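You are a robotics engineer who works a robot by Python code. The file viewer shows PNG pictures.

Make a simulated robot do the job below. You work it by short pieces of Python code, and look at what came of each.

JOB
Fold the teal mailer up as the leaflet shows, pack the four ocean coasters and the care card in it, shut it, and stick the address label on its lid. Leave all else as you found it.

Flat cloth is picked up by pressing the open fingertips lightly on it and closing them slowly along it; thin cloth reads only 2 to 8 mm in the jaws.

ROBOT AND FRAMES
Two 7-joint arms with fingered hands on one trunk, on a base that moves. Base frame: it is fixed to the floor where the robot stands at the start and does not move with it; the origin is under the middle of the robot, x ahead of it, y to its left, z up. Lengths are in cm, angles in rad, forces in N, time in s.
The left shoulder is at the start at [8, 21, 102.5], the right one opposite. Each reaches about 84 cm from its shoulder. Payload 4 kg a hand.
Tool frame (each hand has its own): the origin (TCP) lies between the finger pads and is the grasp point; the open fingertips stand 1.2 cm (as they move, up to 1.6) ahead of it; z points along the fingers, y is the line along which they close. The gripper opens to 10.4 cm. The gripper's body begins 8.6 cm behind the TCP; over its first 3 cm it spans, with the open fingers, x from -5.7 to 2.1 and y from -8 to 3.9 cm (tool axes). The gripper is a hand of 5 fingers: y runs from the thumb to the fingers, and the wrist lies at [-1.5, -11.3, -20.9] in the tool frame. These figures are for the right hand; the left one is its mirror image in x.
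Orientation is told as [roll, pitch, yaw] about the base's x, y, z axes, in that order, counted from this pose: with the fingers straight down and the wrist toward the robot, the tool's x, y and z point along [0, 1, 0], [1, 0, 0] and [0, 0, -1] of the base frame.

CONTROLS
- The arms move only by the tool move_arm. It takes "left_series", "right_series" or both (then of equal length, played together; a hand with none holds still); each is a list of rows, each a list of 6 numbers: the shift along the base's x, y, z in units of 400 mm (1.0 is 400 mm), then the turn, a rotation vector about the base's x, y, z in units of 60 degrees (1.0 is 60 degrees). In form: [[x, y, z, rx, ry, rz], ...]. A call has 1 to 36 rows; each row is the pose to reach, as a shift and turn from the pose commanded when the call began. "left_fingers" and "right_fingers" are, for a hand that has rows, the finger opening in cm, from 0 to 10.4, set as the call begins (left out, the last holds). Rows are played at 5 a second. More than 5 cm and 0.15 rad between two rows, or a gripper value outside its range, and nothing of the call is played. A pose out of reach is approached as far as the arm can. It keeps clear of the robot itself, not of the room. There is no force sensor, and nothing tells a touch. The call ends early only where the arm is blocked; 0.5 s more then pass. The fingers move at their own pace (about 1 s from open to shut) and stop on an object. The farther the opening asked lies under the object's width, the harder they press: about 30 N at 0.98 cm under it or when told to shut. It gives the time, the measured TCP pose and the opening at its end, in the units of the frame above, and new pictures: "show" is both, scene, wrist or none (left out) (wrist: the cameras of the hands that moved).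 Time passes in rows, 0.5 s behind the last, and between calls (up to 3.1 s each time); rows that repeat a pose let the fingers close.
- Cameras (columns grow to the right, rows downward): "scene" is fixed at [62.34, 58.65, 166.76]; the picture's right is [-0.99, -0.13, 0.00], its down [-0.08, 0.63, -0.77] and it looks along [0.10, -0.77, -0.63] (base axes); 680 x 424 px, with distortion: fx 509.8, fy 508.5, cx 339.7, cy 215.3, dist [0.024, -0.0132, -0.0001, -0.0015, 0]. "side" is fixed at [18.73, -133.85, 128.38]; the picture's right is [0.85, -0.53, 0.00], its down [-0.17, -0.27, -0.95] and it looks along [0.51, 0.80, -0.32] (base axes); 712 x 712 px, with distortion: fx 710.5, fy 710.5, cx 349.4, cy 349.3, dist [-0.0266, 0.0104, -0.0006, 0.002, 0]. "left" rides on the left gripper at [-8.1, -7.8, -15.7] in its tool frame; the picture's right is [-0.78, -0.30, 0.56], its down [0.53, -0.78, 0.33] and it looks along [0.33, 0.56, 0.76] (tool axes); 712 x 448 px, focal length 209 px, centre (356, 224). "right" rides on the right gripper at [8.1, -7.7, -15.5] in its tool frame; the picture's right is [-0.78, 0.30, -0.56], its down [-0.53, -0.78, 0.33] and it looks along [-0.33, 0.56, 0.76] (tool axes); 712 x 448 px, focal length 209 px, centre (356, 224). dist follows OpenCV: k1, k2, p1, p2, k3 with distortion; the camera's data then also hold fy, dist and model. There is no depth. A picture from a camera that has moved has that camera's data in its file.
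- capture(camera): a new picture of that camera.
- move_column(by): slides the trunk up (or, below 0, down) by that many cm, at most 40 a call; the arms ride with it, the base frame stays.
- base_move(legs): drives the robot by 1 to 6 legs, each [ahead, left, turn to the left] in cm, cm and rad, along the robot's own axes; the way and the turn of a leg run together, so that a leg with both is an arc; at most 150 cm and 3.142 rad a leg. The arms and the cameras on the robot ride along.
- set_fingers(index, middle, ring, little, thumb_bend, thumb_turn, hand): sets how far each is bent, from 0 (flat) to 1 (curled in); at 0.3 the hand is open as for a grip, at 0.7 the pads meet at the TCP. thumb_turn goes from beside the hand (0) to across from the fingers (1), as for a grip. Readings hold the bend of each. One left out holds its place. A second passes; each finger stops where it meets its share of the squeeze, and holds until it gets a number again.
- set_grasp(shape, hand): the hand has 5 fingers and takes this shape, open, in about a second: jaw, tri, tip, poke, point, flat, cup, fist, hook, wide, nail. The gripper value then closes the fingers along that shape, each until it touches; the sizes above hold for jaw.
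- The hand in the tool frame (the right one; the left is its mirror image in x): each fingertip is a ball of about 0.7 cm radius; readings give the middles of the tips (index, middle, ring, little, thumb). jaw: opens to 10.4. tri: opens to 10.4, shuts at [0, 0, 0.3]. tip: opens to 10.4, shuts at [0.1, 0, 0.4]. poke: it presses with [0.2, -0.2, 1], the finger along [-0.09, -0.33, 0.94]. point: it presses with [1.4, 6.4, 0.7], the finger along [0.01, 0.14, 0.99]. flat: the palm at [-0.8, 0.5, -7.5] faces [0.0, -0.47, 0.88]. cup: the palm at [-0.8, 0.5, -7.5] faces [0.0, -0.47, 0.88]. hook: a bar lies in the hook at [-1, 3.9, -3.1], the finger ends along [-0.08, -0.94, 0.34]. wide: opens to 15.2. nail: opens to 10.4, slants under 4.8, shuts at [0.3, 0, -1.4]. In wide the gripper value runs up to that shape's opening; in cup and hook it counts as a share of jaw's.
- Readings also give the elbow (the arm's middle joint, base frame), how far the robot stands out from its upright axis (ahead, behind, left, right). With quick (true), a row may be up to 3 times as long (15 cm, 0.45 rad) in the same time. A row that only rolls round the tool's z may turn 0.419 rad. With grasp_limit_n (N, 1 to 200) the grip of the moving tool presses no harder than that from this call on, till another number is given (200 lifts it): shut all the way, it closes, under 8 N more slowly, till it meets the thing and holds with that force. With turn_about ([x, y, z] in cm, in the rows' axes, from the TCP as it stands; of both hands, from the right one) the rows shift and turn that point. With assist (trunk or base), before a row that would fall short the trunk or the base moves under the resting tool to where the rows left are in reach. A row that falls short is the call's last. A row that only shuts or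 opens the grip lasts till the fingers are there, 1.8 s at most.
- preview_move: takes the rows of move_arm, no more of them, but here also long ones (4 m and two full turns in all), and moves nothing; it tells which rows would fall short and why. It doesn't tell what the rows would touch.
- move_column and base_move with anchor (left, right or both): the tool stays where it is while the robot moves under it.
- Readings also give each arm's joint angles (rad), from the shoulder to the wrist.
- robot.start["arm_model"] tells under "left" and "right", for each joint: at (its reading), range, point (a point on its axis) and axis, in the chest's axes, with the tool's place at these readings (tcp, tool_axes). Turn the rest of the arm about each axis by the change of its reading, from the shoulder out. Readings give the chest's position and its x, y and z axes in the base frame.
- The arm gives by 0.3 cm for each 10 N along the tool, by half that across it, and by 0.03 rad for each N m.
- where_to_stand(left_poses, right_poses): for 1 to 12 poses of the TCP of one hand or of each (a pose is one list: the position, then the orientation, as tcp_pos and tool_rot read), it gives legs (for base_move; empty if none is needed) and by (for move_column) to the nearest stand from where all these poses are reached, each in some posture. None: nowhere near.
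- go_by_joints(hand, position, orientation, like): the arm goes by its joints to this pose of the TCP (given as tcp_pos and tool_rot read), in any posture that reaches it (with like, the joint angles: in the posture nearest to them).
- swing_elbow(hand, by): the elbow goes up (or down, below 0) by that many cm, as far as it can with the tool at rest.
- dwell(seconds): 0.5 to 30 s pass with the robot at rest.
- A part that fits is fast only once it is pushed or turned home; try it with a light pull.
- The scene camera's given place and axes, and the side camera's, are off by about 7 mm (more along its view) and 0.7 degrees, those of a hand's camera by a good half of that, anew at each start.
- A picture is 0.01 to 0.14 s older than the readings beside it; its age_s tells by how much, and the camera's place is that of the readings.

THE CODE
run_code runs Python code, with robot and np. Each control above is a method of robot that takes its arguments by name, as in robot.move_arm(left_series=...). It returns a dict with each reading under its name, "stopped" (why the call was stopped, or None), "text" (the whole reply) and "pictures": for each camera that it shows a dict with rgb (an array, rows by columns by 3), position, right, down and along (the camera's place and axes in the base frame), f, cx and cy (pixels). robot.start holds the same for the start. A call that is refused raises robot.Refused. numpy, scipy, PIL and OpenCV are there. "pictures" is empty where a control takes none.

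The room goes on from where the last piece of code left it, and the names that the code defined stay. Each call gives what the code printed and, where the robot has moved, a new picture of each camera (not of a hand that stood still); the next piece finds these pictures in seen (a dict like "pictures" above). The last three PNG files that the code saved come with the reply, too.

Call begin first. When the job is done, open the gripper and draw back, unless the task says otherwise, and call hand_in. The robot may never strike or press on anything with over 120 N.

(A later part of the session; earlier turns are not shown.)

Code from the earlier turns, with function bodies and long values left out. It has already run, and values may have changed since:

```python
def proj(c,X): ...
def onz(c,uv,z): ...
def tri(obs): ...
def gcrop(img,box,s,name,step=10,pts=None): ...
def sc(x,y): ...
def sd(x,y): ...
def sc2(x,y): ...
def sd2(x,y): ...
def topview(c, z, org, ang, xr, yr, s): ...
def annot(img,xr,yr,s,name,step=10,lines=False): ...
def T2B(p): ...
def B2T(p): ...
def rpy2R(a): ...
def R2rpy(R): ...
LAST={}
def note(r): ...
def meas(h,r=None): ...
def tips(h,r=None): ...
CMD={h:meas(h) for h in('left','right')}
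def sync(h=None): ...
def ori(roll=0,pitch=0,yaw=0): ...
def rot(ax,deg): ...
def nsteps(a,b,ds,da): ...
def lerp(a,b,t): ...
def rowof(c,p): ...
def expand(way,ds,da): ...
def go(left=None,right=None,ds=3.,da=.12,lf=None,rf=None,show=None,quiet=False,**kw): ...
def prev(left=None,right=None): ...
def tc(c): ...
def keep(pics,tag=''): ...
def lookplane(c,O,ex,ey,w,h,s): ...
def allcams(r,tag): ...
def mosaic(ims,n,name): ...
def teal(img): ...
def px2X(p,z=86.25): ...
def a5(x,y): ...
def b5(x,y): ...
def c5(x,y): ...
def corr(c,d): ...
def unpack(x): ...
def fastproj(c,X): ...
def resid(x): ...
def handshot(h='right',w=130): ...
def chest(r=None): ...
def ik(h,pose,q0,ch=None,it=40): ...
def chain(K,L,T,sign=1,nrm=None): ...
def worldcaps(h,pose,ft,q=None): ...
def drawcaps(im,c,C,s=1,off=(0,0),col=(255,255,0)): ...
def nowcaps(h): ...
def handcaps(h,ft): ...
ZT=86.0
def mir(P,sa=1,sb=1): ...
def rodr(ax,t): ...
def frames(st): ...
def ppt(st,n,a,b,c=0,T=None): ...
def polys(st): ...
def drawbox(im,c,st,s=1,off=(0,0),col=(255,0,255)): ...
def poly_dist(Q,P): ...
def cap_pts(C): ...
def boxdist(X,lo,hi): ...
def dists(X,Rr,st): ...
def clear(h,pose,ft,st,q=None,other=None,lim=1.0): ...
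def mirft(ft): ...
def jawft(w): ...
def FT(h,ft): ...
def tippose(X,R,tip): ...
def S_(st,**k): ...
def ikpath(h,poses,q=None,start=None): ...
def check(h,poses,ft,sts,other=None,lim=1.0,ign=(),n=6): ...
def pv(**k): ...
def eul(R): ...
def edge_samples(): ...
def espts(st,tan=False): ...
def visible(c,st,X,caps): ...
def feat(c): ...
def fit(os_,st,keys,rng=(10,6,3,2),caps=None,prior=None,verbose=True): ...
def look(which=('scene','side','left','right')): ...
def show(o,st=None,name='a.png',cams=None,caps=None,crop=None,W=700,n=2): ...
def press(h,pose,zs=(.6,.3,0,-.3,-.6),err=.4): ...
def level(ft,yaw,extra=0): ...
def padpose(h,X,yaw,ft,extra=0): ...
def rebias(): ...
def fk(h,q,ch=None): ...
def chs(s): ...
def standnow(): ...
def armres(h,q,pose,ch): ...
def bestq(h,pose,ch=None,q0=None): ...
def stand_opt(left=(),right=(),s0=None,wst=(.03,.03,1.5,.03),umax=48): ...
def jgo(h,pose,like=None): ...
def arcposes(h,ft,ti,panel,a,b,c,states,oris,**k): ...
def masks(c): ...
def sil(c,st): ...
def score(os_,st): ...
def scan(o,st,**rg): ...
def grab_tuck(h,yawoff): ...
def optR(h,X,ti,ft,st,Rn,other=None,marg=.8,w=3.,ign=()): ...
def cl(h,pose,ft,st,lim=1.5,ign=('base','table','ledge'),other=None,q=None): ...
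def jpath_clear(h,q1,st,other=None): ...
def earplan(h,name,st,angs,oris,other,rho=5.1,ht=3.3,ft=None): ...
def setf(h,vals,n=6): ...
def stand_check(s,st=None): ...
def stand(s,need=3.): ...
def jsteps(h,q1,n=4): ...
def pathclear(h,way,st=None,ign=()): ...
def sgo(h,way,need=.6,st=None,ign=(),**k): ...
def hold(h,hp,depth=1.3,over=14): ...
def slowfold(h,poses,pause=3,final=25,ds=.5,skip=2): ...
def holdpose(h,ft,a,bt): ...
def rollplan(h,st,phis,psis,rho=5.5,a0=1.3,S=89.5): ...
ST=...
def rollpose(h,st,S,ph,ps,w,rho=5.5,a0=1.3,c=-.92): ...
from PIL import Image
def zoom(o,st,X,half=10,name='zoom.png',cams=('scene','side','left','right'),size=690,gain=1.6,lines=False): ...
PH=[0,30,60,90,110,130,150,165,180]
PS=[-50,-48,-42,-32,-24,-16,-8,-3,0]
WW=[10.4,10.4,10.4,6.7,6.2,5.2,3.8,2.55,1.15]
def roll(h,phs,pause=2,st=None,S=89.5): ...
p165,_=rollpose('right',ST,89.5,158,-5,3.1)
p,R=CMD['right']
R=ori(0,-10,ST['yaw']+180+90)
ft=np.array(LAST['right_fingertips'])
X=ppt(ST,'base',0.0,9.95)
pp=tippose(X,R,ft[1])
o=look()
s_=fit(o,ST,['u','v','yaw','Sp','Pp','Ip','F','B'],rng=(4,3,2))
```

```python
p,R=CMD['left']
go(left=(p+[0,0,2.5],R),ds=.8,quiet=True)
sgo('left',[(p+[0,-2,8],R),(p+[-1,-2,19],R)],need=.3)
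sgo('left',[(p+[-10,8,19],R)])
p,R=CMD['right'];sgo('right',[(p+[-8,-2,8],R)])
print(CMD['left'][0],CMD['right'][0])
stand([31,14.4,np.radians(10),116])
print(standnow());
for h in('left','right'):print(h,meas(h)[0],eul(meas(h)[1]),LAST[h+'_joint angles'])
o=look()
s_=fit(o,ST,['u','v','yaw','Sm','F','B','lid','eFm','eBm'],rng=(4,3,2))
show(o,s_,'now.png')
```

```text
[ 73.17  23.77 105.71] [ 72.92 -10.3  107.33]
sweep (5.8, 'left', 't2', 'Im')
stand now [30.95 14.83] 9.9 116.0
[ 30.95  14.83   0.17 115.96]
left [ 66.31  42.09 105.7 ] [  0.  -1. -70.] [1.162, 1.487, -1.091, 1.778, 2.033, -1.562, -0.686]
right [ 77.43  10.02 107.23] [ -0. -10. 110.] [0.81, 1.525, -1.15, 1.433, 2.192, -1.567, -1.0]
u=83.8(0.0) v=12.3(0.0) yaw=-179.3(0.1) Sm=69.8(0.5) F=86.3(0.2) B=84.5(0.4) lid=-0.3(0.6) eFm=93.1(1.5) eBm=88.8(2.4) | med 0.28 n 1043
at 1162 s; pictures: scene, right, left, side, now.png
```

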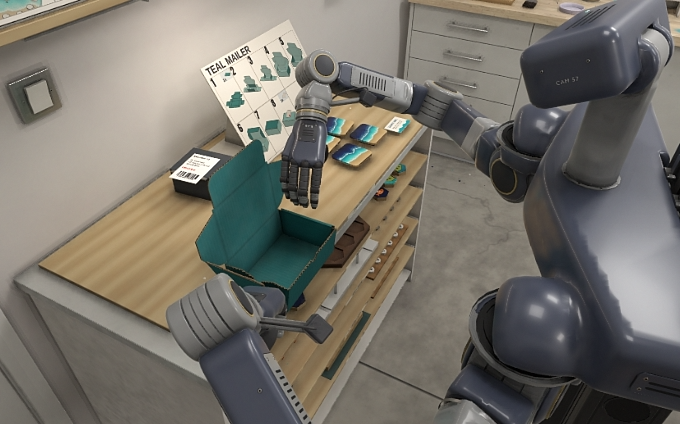

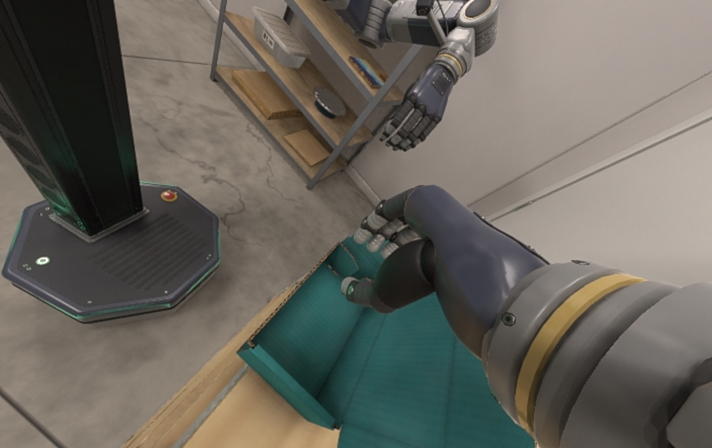

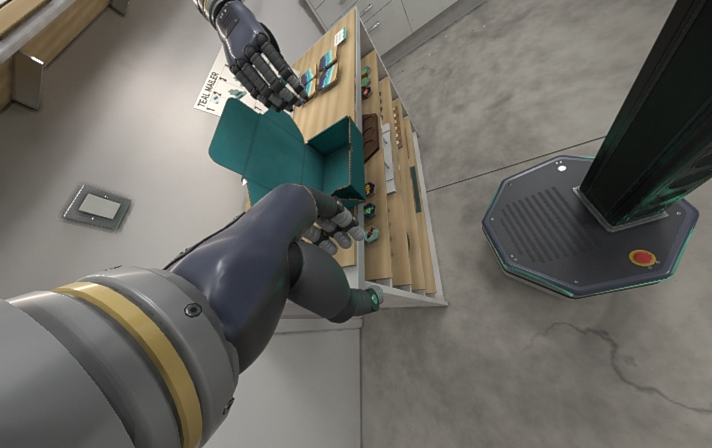

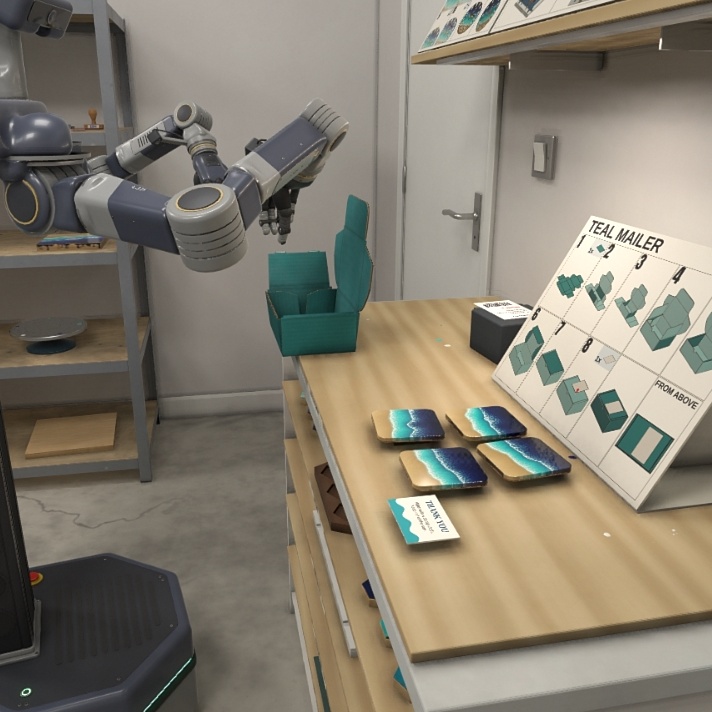

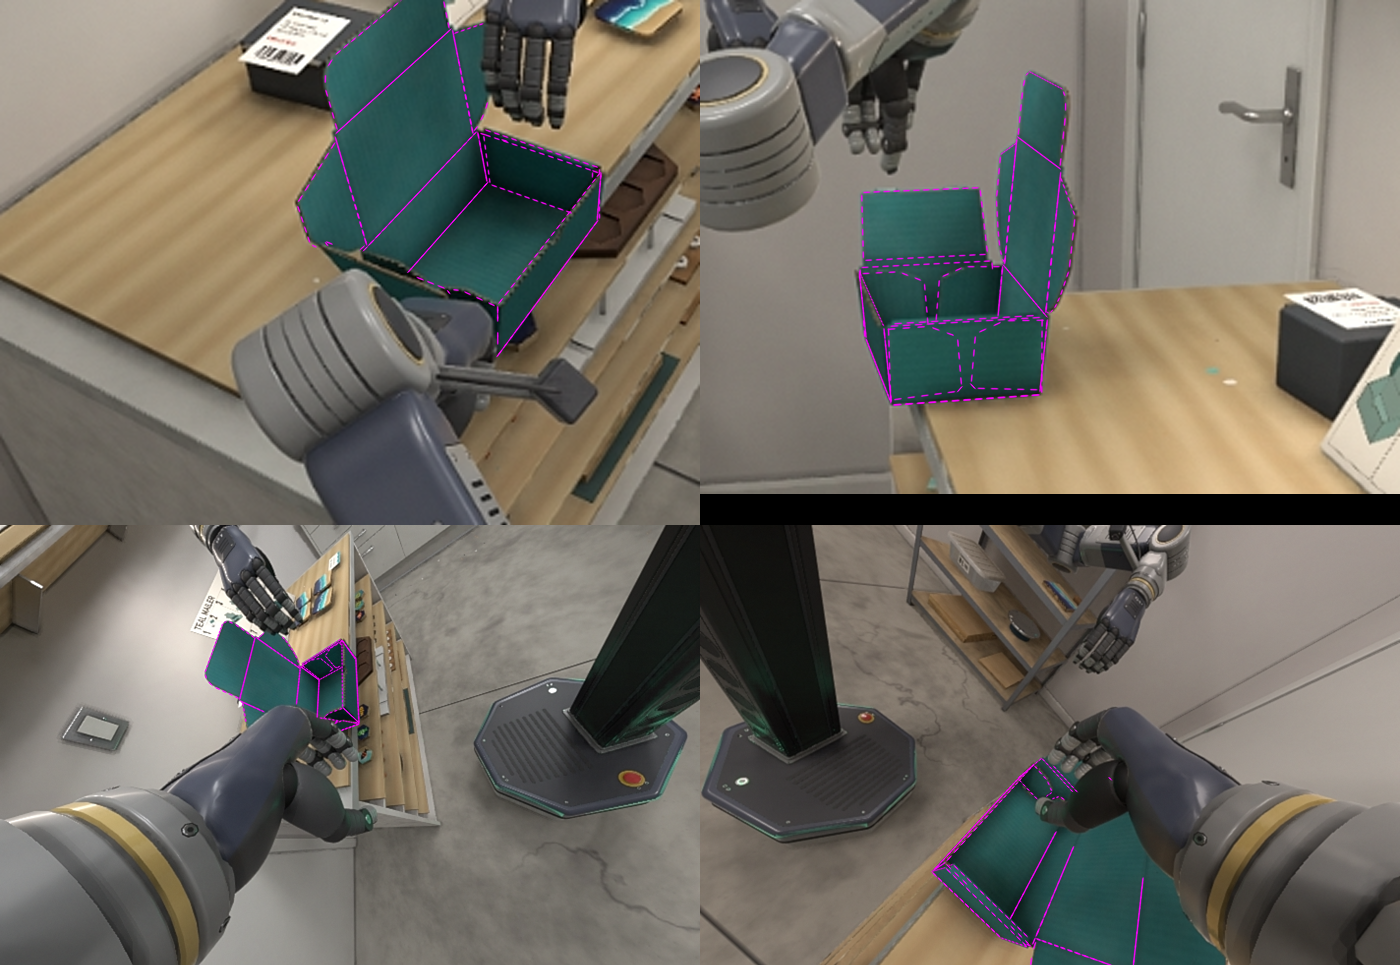

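```python
ST.update({k:s_[k] for k in('u','v','yaw','Sm','F','B','lid','eFm','eBm')});yb=ST['yaw']+180
go(right=[CMD['right']]*3,rf=4.5,quiet=True);note(robot.dwell(seconds=1))
ftj=np.array(LAST['right_fingertips'])
R=level(ftj,yb+90,0);X=ppt(ST,'base',0.5,6.2);X[2]=ZT+1.1
hp=hpR2=tippose(X,R,ftj[4])
print(cl('right',hp,ftj,ST,2.0), '|', [ (ph,cl('right',hp,ftj,S_(ST,Sm=92,Pm=ph/2,Im=ph/2),1.5)) for ph in (90,110,130)])
sgo('right',[(hp[0]+[0,1.5,14],hp[1]),(hp[0]+[0,1.5,6],hp[1]),(hp[0]+[0,0,1.5],hp[1])],need=.3)
go(right=(hp[0]+[0,0,-.7],hp[1]),ds=.4,quiet=True)
print('hold err',meas('right')[0]-CMD['right'][0],tips('right')[:,2],LAST['right_gripper_width'])
p0,_=rollpose('left',ST,58,0,-50,10.4)
sgo('left',[(p0[0]+[-4,5,6],p0[1]),(p0[0]+[0,3,2],p0[1]),p0],lf=10.4)
ps_=[rollpose('left',ST,S,0,-50,10.4)[0] for S in (68,78,89.5)]+[rollpose('left',ST,89.5,ph,ps,10.4)[0] for ph,ps in((15,-49),(30,-48),(45,-45),(60,-42))]
pv(left=ps_+[rollpose('left',ST,89.5,ph,np.interp(ph,PH,PS),np.interp(ph,PH,WW))[0] for ph in (90,130,180)])
o=look();s_=fit(o,ST,['u','v','yaw','Sm','F','B'],rng=(4,3,2));show(o,s_,'now.png')
```

```text
p4/Ip:0.8 p4/Pp:0.9 m4/Ip:1.2 p4/eFp:1.2 m4/Pp:1.3 p4/Sp:1.5 m4/eFp:1.6 p4/eBp:1.6 | [(90, 'p4/Ip:0.8 p1/Im:0.8 p4/Pp:0.9 m4/Ip:1.2 p2/Im:1.2 p4/eFp:1.2 m4/Pp:1.3 p0/Im:1.4'), (110, 'p1/Im:0.1 m1/Im:0.2 p2/Im:0.6 m2/Im:0.7 p4/Ip:0.8 p4/Pp:0.9 p0/Im:0.9 m0/Im:1.0'), (130, 'p4/Ip:0.8 p4/Pp:0.9 m4/Ip:1.2 p4/eFp:1.2 m4/Pp:1.3 p4/Sp:1.5')]
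hold err [-0.12  0.18  1.07] [87.48 87.45 87.69 89.04 87.49] 4.59
every row is in reach
u=83.9(0.0) v=12.2(0.0) yaw=-179.3(0.1) Sm=69.0(0.2) F=86.5(0.2) B=84.7(0.1) | med 0.49 n 873
at 1172 s; pictures: scene, right, left, side, now.png
```

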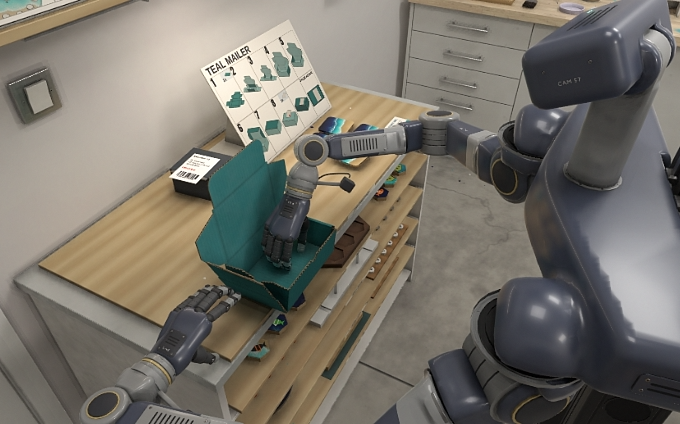

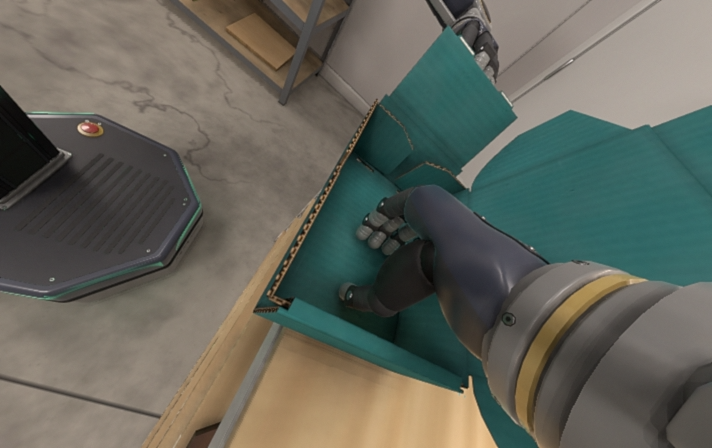

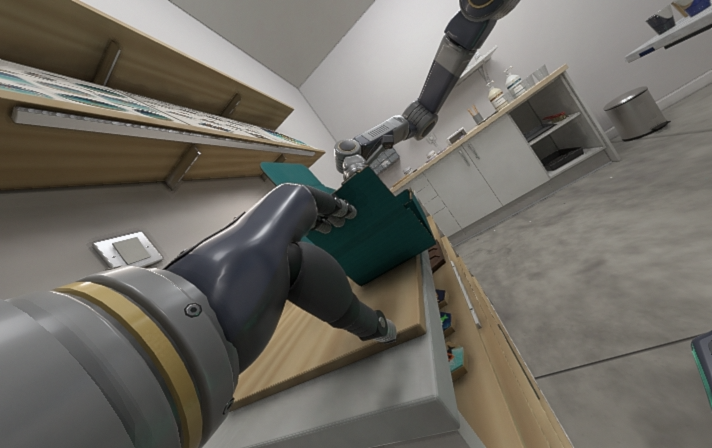

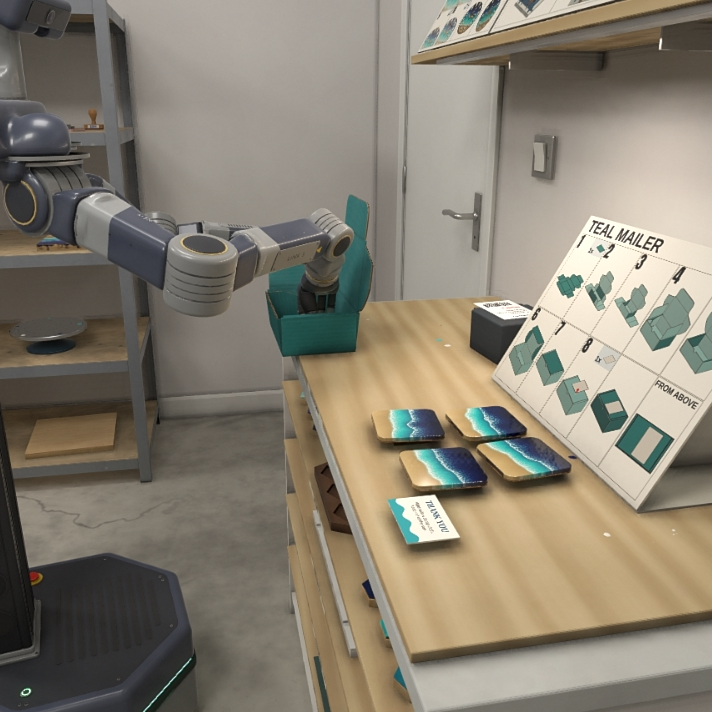

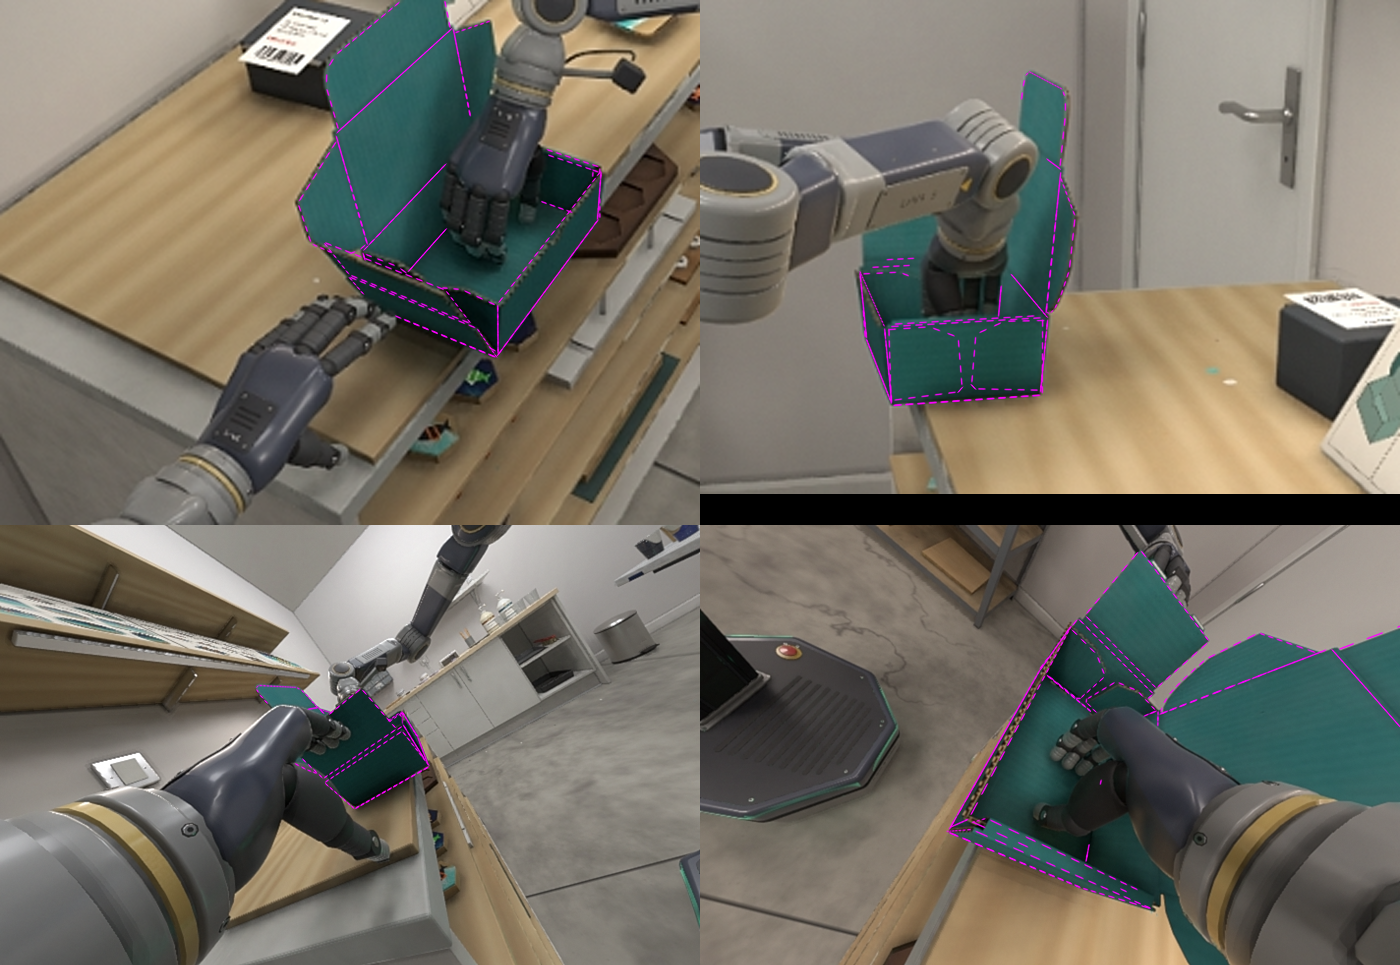

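```python
hp=hpR2
go(right=(hp[0]+[0,0,1.5],hp[1]),ds=.6,quiet=True)
go(right=[CMD['right']]*2,rf=2.6,quiet=True);note(robot.dwell(seconds=1))
ftj=np.array(LAST['right_fingertips'])
R=level(ftj,yb+90,0);X=ppt(ST,'base',0.5,5.7);X[2]=ZT+1.1
hp=hpR2=tippose(X,R,ftj[4])
print(cl('right',hp,ftj,ST,2.0), '|', [ (ph,cl('right',hp,ftj,S_(ST,Sm=92,Pm=ph/2,Im=ph/2),1.5)) for ph in (90,110,130)])
sgo('right',[(hp[0]+[0,0,1.5],hp[1])],need=.2)
go(right=(hp[0]+[0,0,-.6],hp[1]),ds=.4,quiet=True)
print('hold err',meas('right')[0]-CMD['right'][0],tips('right')[:,2],LAST['right_gripper_width'])
slowfold('left',ps_,pause=2,final=4,ds=.6,skip=1)
roll('left',[70,80,90])
o=look();s_=S_(ST,Sm=92,Pm=40,Im=45)
s_=fit(o,s_,['u','v','yaw','Sm','Pm','Im','F','B'],rng=(6,3,2))
zoom(o,s_,ppt(ST,'base',0,-7,5),half=12,gain=1.8)
```

```text
p4/Ip:1.2 p4/Pp:1.2 m4/Ip:1.7 p4/eFp:1.8 m4/Pp:1.8 p4/Sp:1.9 palm/lid:1.9 | [(90, 'p4/Ip:1.2 p4/Pp:1.2'), (110, 'p4/Ip:1.2 p4/Pp:1.2 p1/Im:1.3 m1/Im:1.4'), (130, 'p4/Ip:1.2 p4/Pp:1.2')]
hold err [-0.19  0.03  0.73] [87.27 87.22 87.59 88.88 87.25] 2.73
70 w 9.17 is 9.27 err [-0.03  0.01  0.09] other [-0.23  0.03  0.67]
80 w 7.93 is 7.92 err [-0.05  0.01  0.01] other [-0.26  0.03  0.69]
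90 w 6.70 is 6.84 err [-0.01 -0.19  0.08] other [-0.24  0.03  0.69]
u=83.8(0.0) v=12.3(0.0) yaw=-178.9(0.1) Sm=94.2(0.5) Pm=27.2(6.5) Im=55.8(6.5) F=86.7(0.2) B=84.7(0.1) | med 0.52 n 770
at 1213 s; pictures: scene, right, left, side, zoom.png
```

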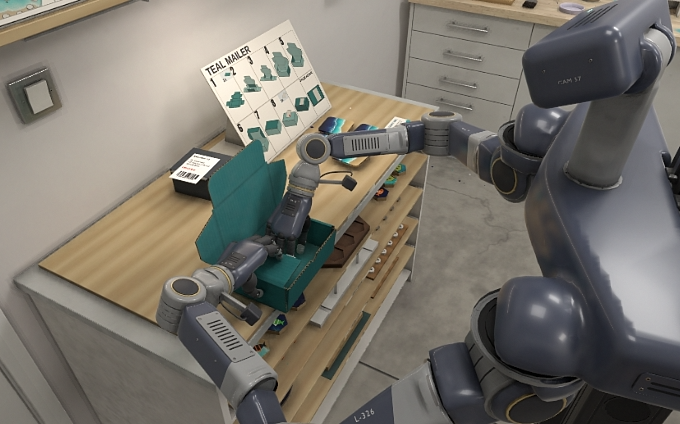

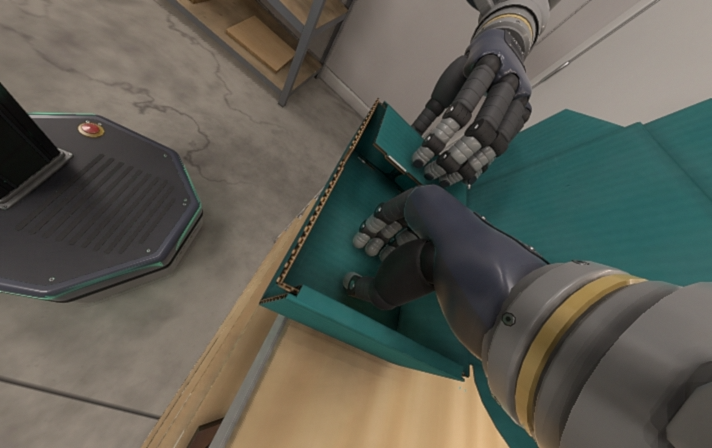

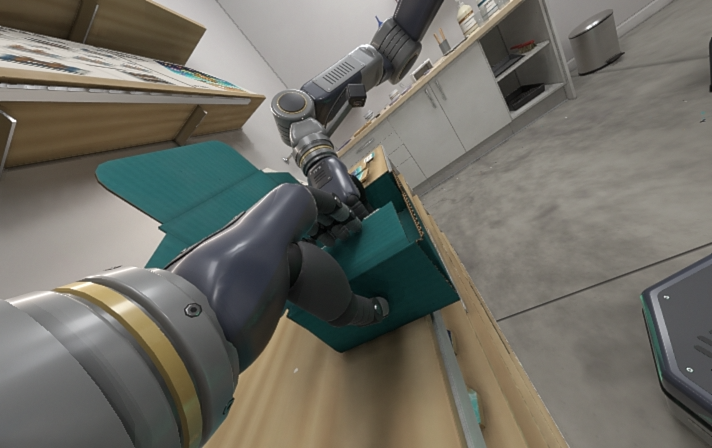

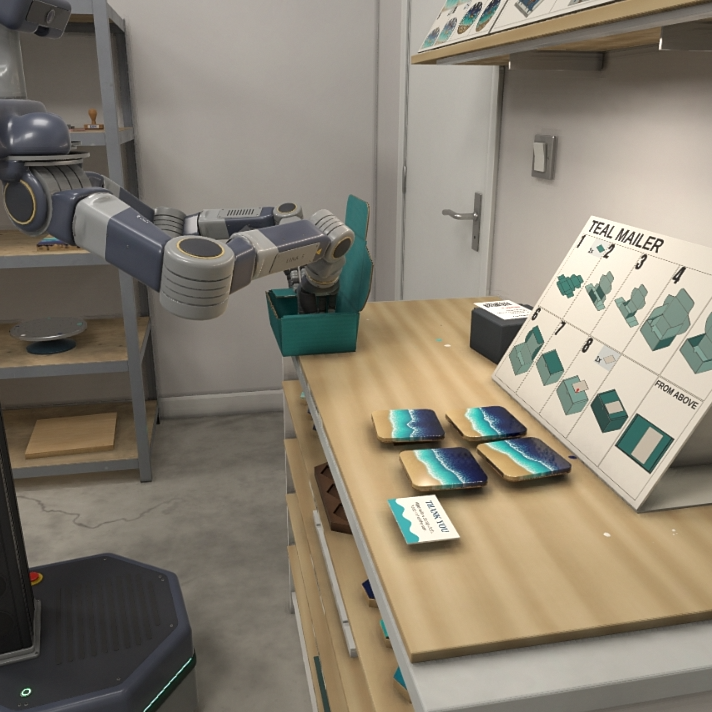

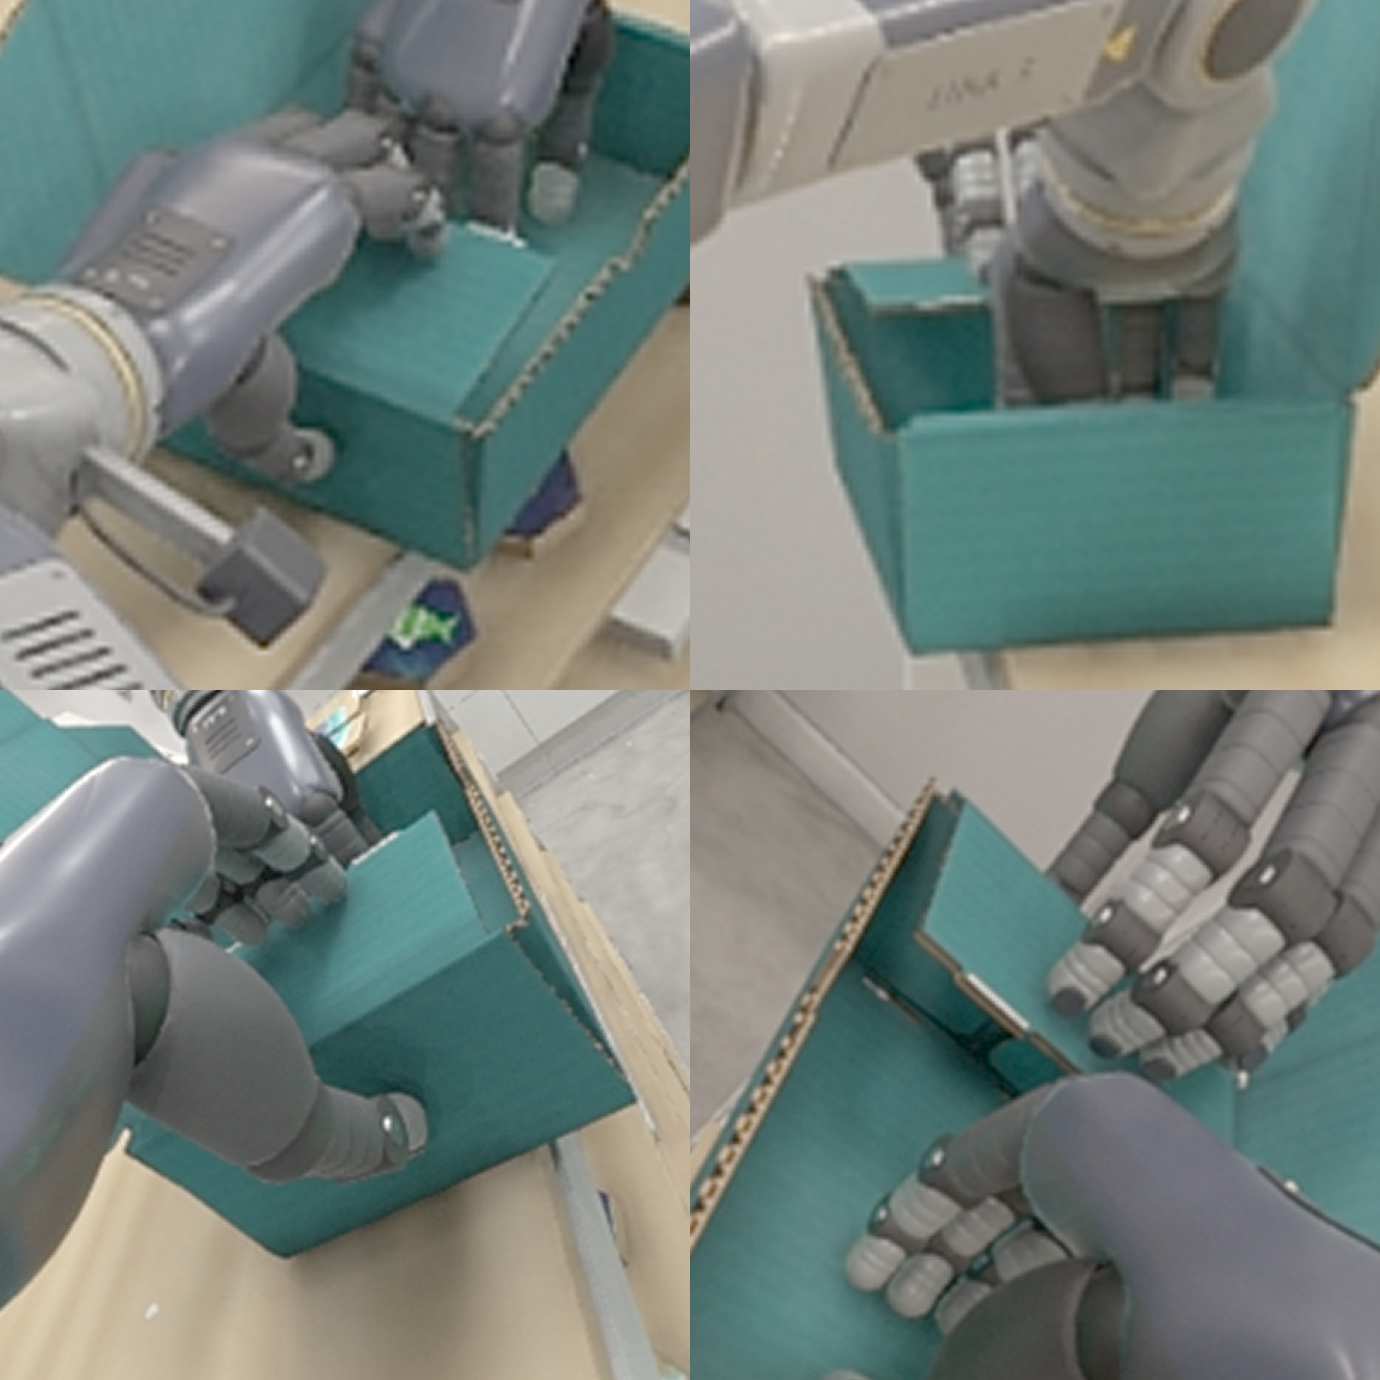

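```python
ST.update(u=s_['u'],v=s_['v'],yaw=-179.1)
roll('left',[100,110,120,130,140,150,158,165,172,180],pause=3)
go(left=[CMD['left']]*2,lf=0.3,quiet=True);note(robot.dwell(seconds=20))
print(LAST['left_gripper_width'],LAST['left_fingertips'],meas('left')[0]-CMD['left'][0])
p165,_=rollpose('left',ST,89.5,158,-5,3.1)
go(left=[CMD['left']]*2,lf=1.4,quiet=True)
go(left=p165,lf=3.6,ds=.4,quiet=True);note(robot.dwell(seconds=2))
o=look();s_=S_(ST,Sm=90,Pm=70,Im=105)
s_=fit(o,s_,['u','v','yaw','Sm','Pm','Im','F','B'],rng=(6,3,2))
zoom(o,s_,ppt(ST,'base',0,-9,4),half=11,gain=1.8)
```

```text
100 w 6.45 is 6.60 err [ 0.04  0.08 -0.02] other [-0.18  0.02  0.89]
110 w 6.20 is 5.72 err [0.08 0.05 0.13] other [-0.09  0.2   0.8 ]
120 w 5.70 is 5.68 err [-0.01  0.02  0.07] other [-0.09  0.19  0.74]
130 w 5.20 is 4.83 err [ 0.   -0.06  0.12] other [-0.15 -0.07  0.76]
140 w 4.50 is 4.48 err [-0.   -0.02  0.14] other [-0.14 -0.04  0.75]
150 w 3.80 is 3.78 err [-0.06  0.02 -0.02] other [-0.21 -0.05  0.78]
158 w 3.13 is 2.93 err [-0.12  0.01 -0.1 ] other [-0.22  0.01  0.72]
165 w 2.55 is 2.53 err [ 0.06 -0.11 -0.1 ] other [-0.22  0.01  0.69]
172 w 1.90 is 2.14 err [-0.   -0.08  0.2 ] other [-0.19  0.01  0.7 ]
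180 w 1.15 is 1.55 err [ 0.01 -0.03  0.18] other [-0.21  0.08  0.77]
0.94 [[-0.63, 0.87, 0.27], [1.13, 0.98, 0.27], [2.74, 1.22, -0.07], [4.14, 0.94, -1.28], [0.04, -1.05, 0.22]] [0.03 0.01 0.14]
u=83.9(0.0) v=12.3(0.0) yaw=-179.0(0.1) Sm=90.8(0.5) Pm=48.3(5.0) Im=125.5(4.3) F=87.4(0.2) B=85.8(0.1) | med 0.48 n 726
at 1277 s; pictures: scene, left, side, zoom.png
```

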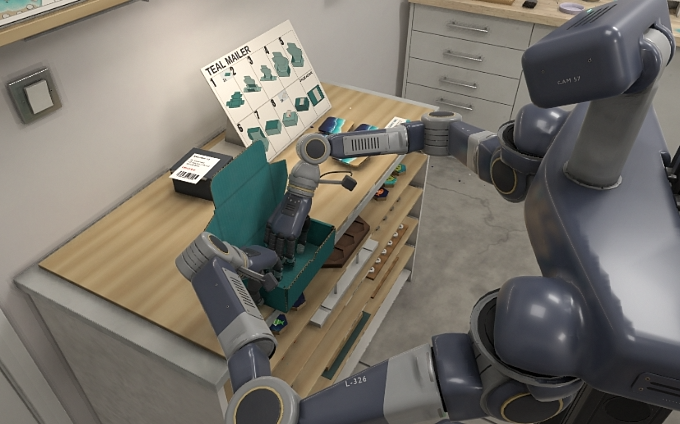

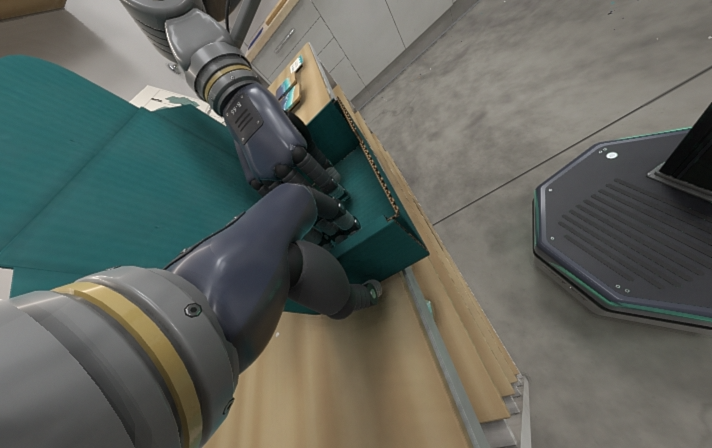

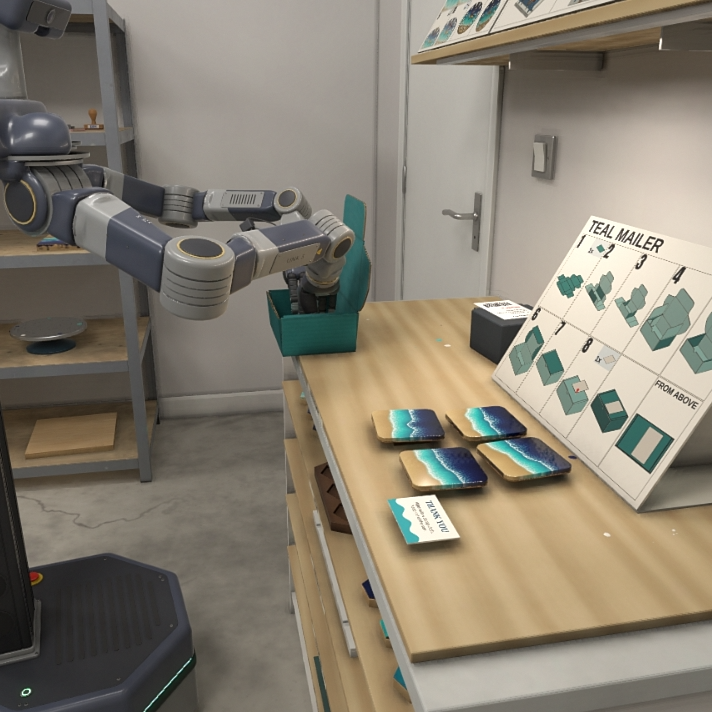

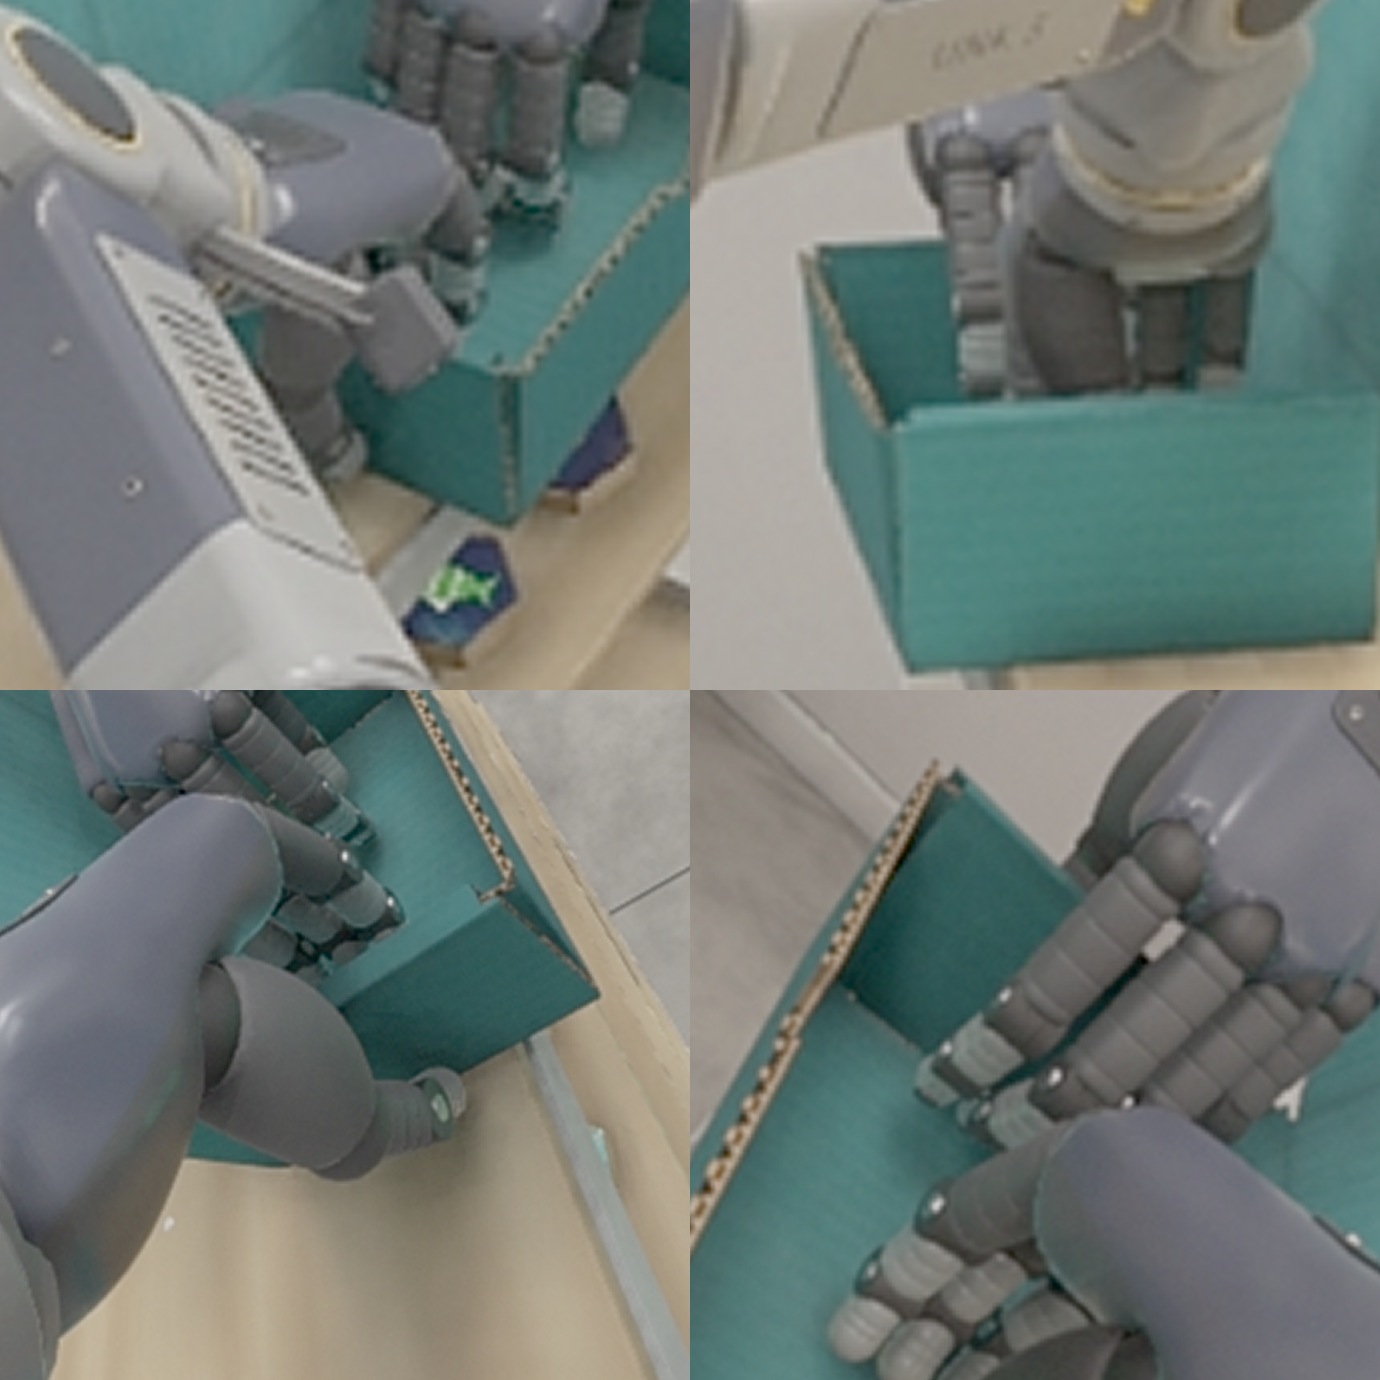

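```python
ST.update(Sm=90,Pm=90,Im=90,eFm=90,eBm=90,F=87.4,B=85.8,u=s_['u'],v=s_['v'],yaw=s_['yaw'])
p,R=CMD['right']
go(right=(p+[0,0,2.5],R),ds=.8,quiet=True)
sgo('right',[(p+[0,0,11],R),(p+[-3,-18,14],R)],need=.3)
X=ppt(ST,'base',1.0,-9.95);X[2]=ZT+3.6;R=ori(0,0,ST['yaw']+180-90)
go(left=(X,R),ds=.6,quiet=True)
go(left=[CMD['left']]*4,lf=0.2,quiet=True,grasp_limit_n=12);print(LAST['left_gripper_width'])
go(left=[(X+[0,0,.15],R),(X+[6,0,.15],R),(X+[6,0,0],R)],ds=.5,quiet=True)
go(left=[CMD['left']]*4,lf=4,quiet=True)
go(left=[(X+[6,0,9],R),(X+[0,14,14],R)],quiet=True)
ST['u']+=6
o=look();s_=fit(o,ST,['u','v','yaw','F','B','lid','dm','dp','tuck'],rng=(6,4,3,2));show(o,s_,'now.png')
```

```text
0.02
u=90.6(0.0) v=12.4(0.0) yaw=-175.5(0.1) F=86.0(0.3) B=86.2(0.5) lid=-1.1(0.8) dm=-0.4(0.9) dp=1.1(0.8) tuck=0.1(1.0) | med 0.36 n 911
at 1292 s; pictures: scene, right, left, side, now.png
```

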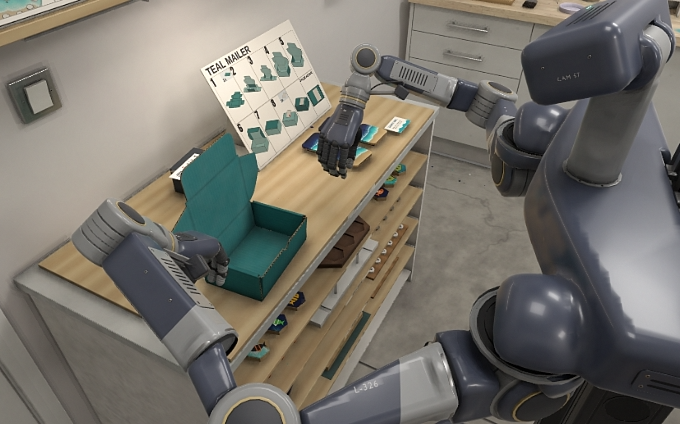

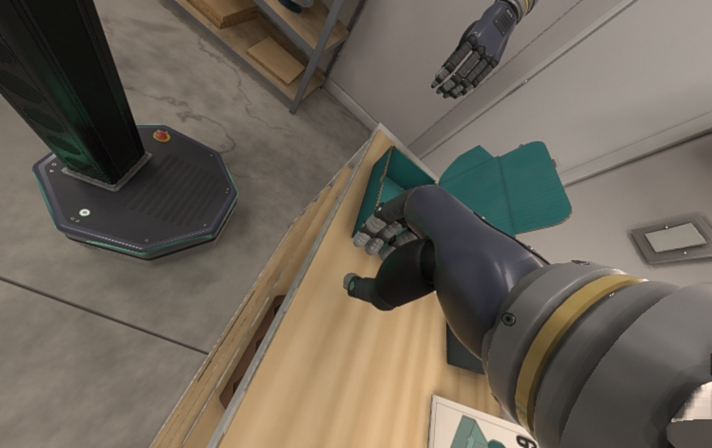

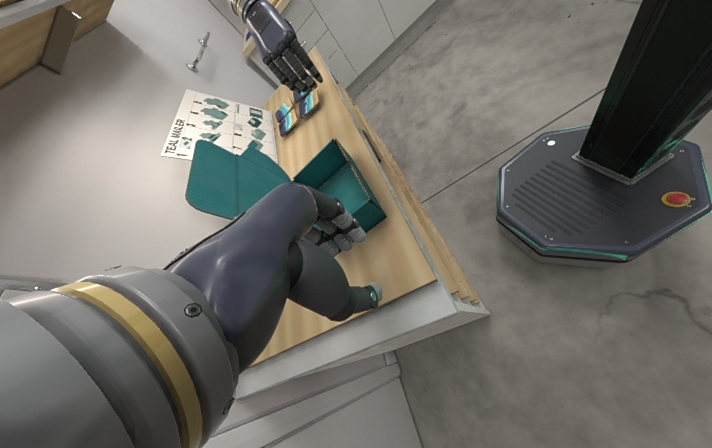

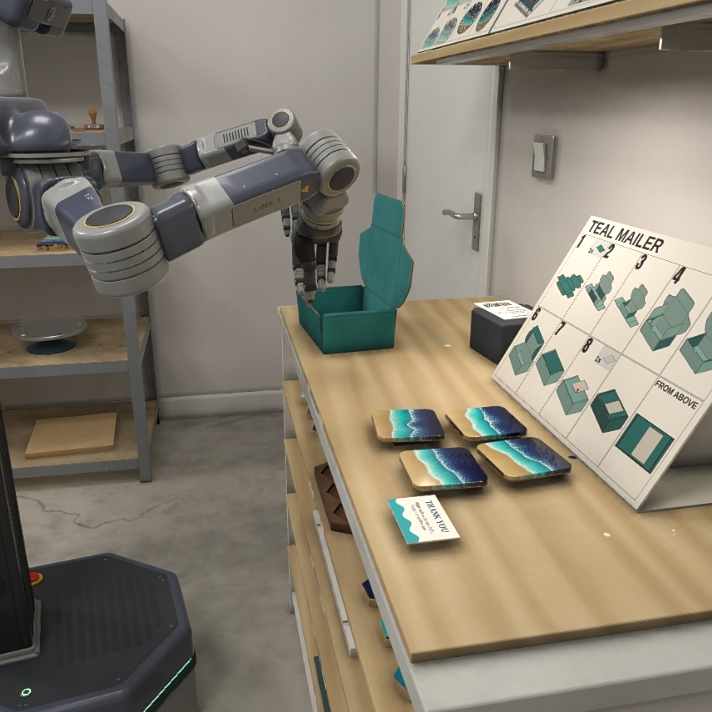

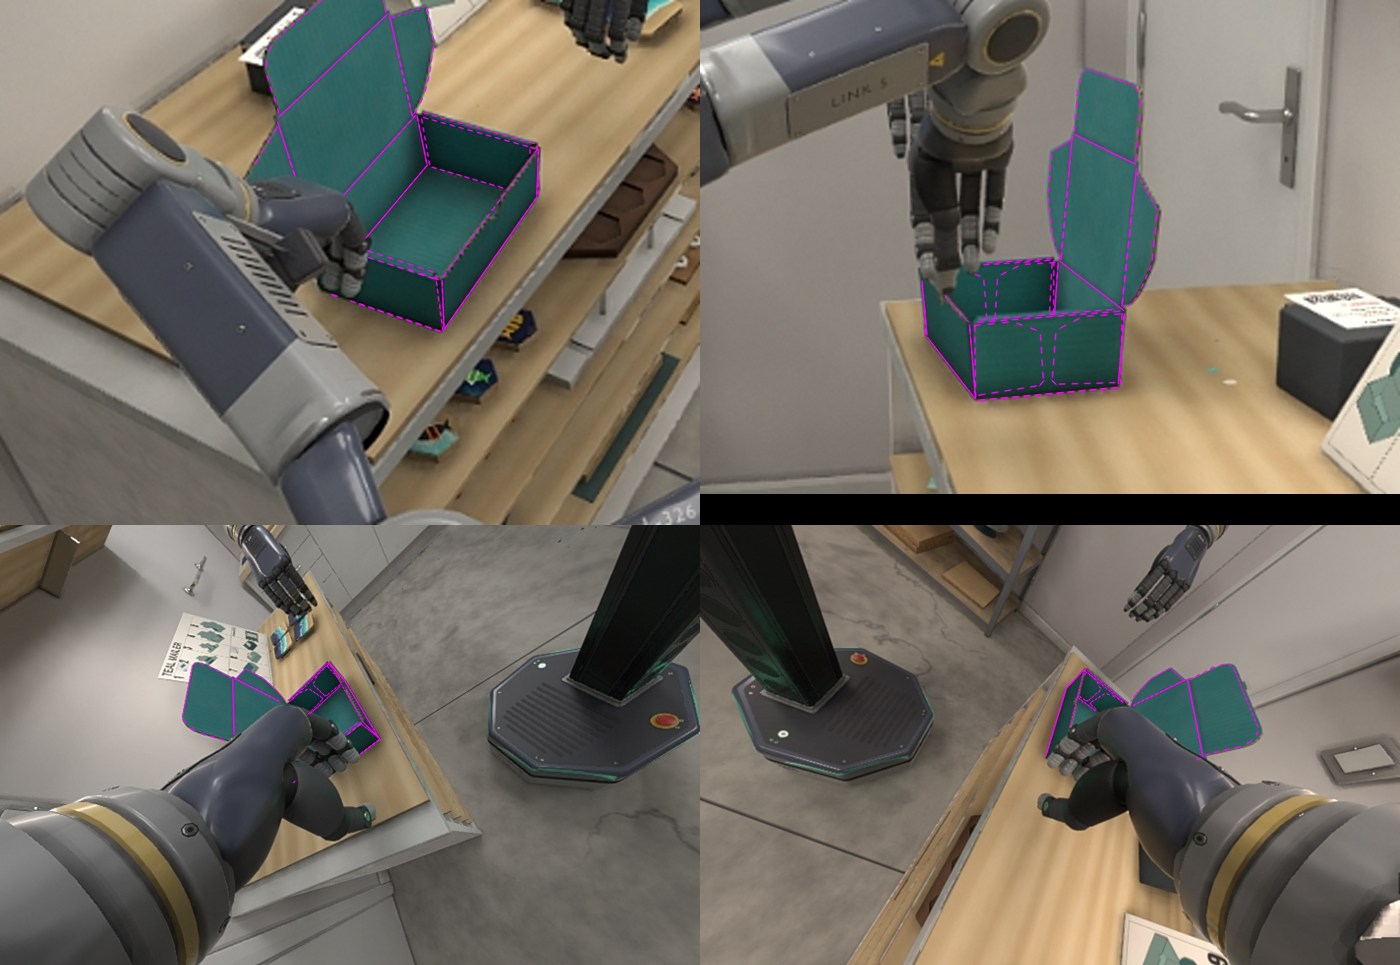

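```python
ST.update({k:s_[k] for k in('u','v','yaw','F','B','lid')});ST.update(dm=0,dp=0,tuck=0)
```

```text
at 1292 s; pictures: none, as the robot has not moved
```

```python
xr=(78,114);yr=(-66,-24);s=16
ims=[topview(o[k],88.0,(0,0),0,xr,yr,s) for k in('scene','side')]
annot(ims[0],xr,yr,s,'a.png',5);annot(ims[1],xr,yr,s,'b.png',5)
mosaic([np.array(Image.open(n)) for n in('a.png','b.png')],2,'ab.png')
import os;os.remove('a.png');os.remove('b.png')
R=ori(0,0,90)
poses=[(np.array(p,float),R) for p in((92,-36,88),(104,-36,88),(92,-48,88),(104,-48,88),(104,-42,100),(90.6,12.4,88),(88,12.4,104))]
s1,q1=stand_opt(right=poses,s0=[40,-5,0,116])
```

```text
stand 48.0 -13.6 8.7 119.5 cost 1.1
  right [ 1.38  1.04 -1.44  1.6   1.65 -1.49 -1.25] 0.1
  right [ 0.95  1.12 -1.21  1.05  1.64 -1.53 -1.41] 0.1
  right [ 1.47  1.11 -1.37  1.33  1.73 -1.66 -1.57] 0.2
  right [ 1.02  1.23 -1.21  0.74  1.72 -1.66 -1.73] 0.2
  right [ 1.04  1.45 -1.3   1.    1.97 -1.66 -1.41] 0.1
  right [-0.1   1.14 -1.28  1.11  1.26 -1.   -0.33] 0.2
  right [-0.11  1.45 -1.19  1.25  1.4  -1.25 -0.12] 0.2
at 1292 s; pictures: ab.png
```

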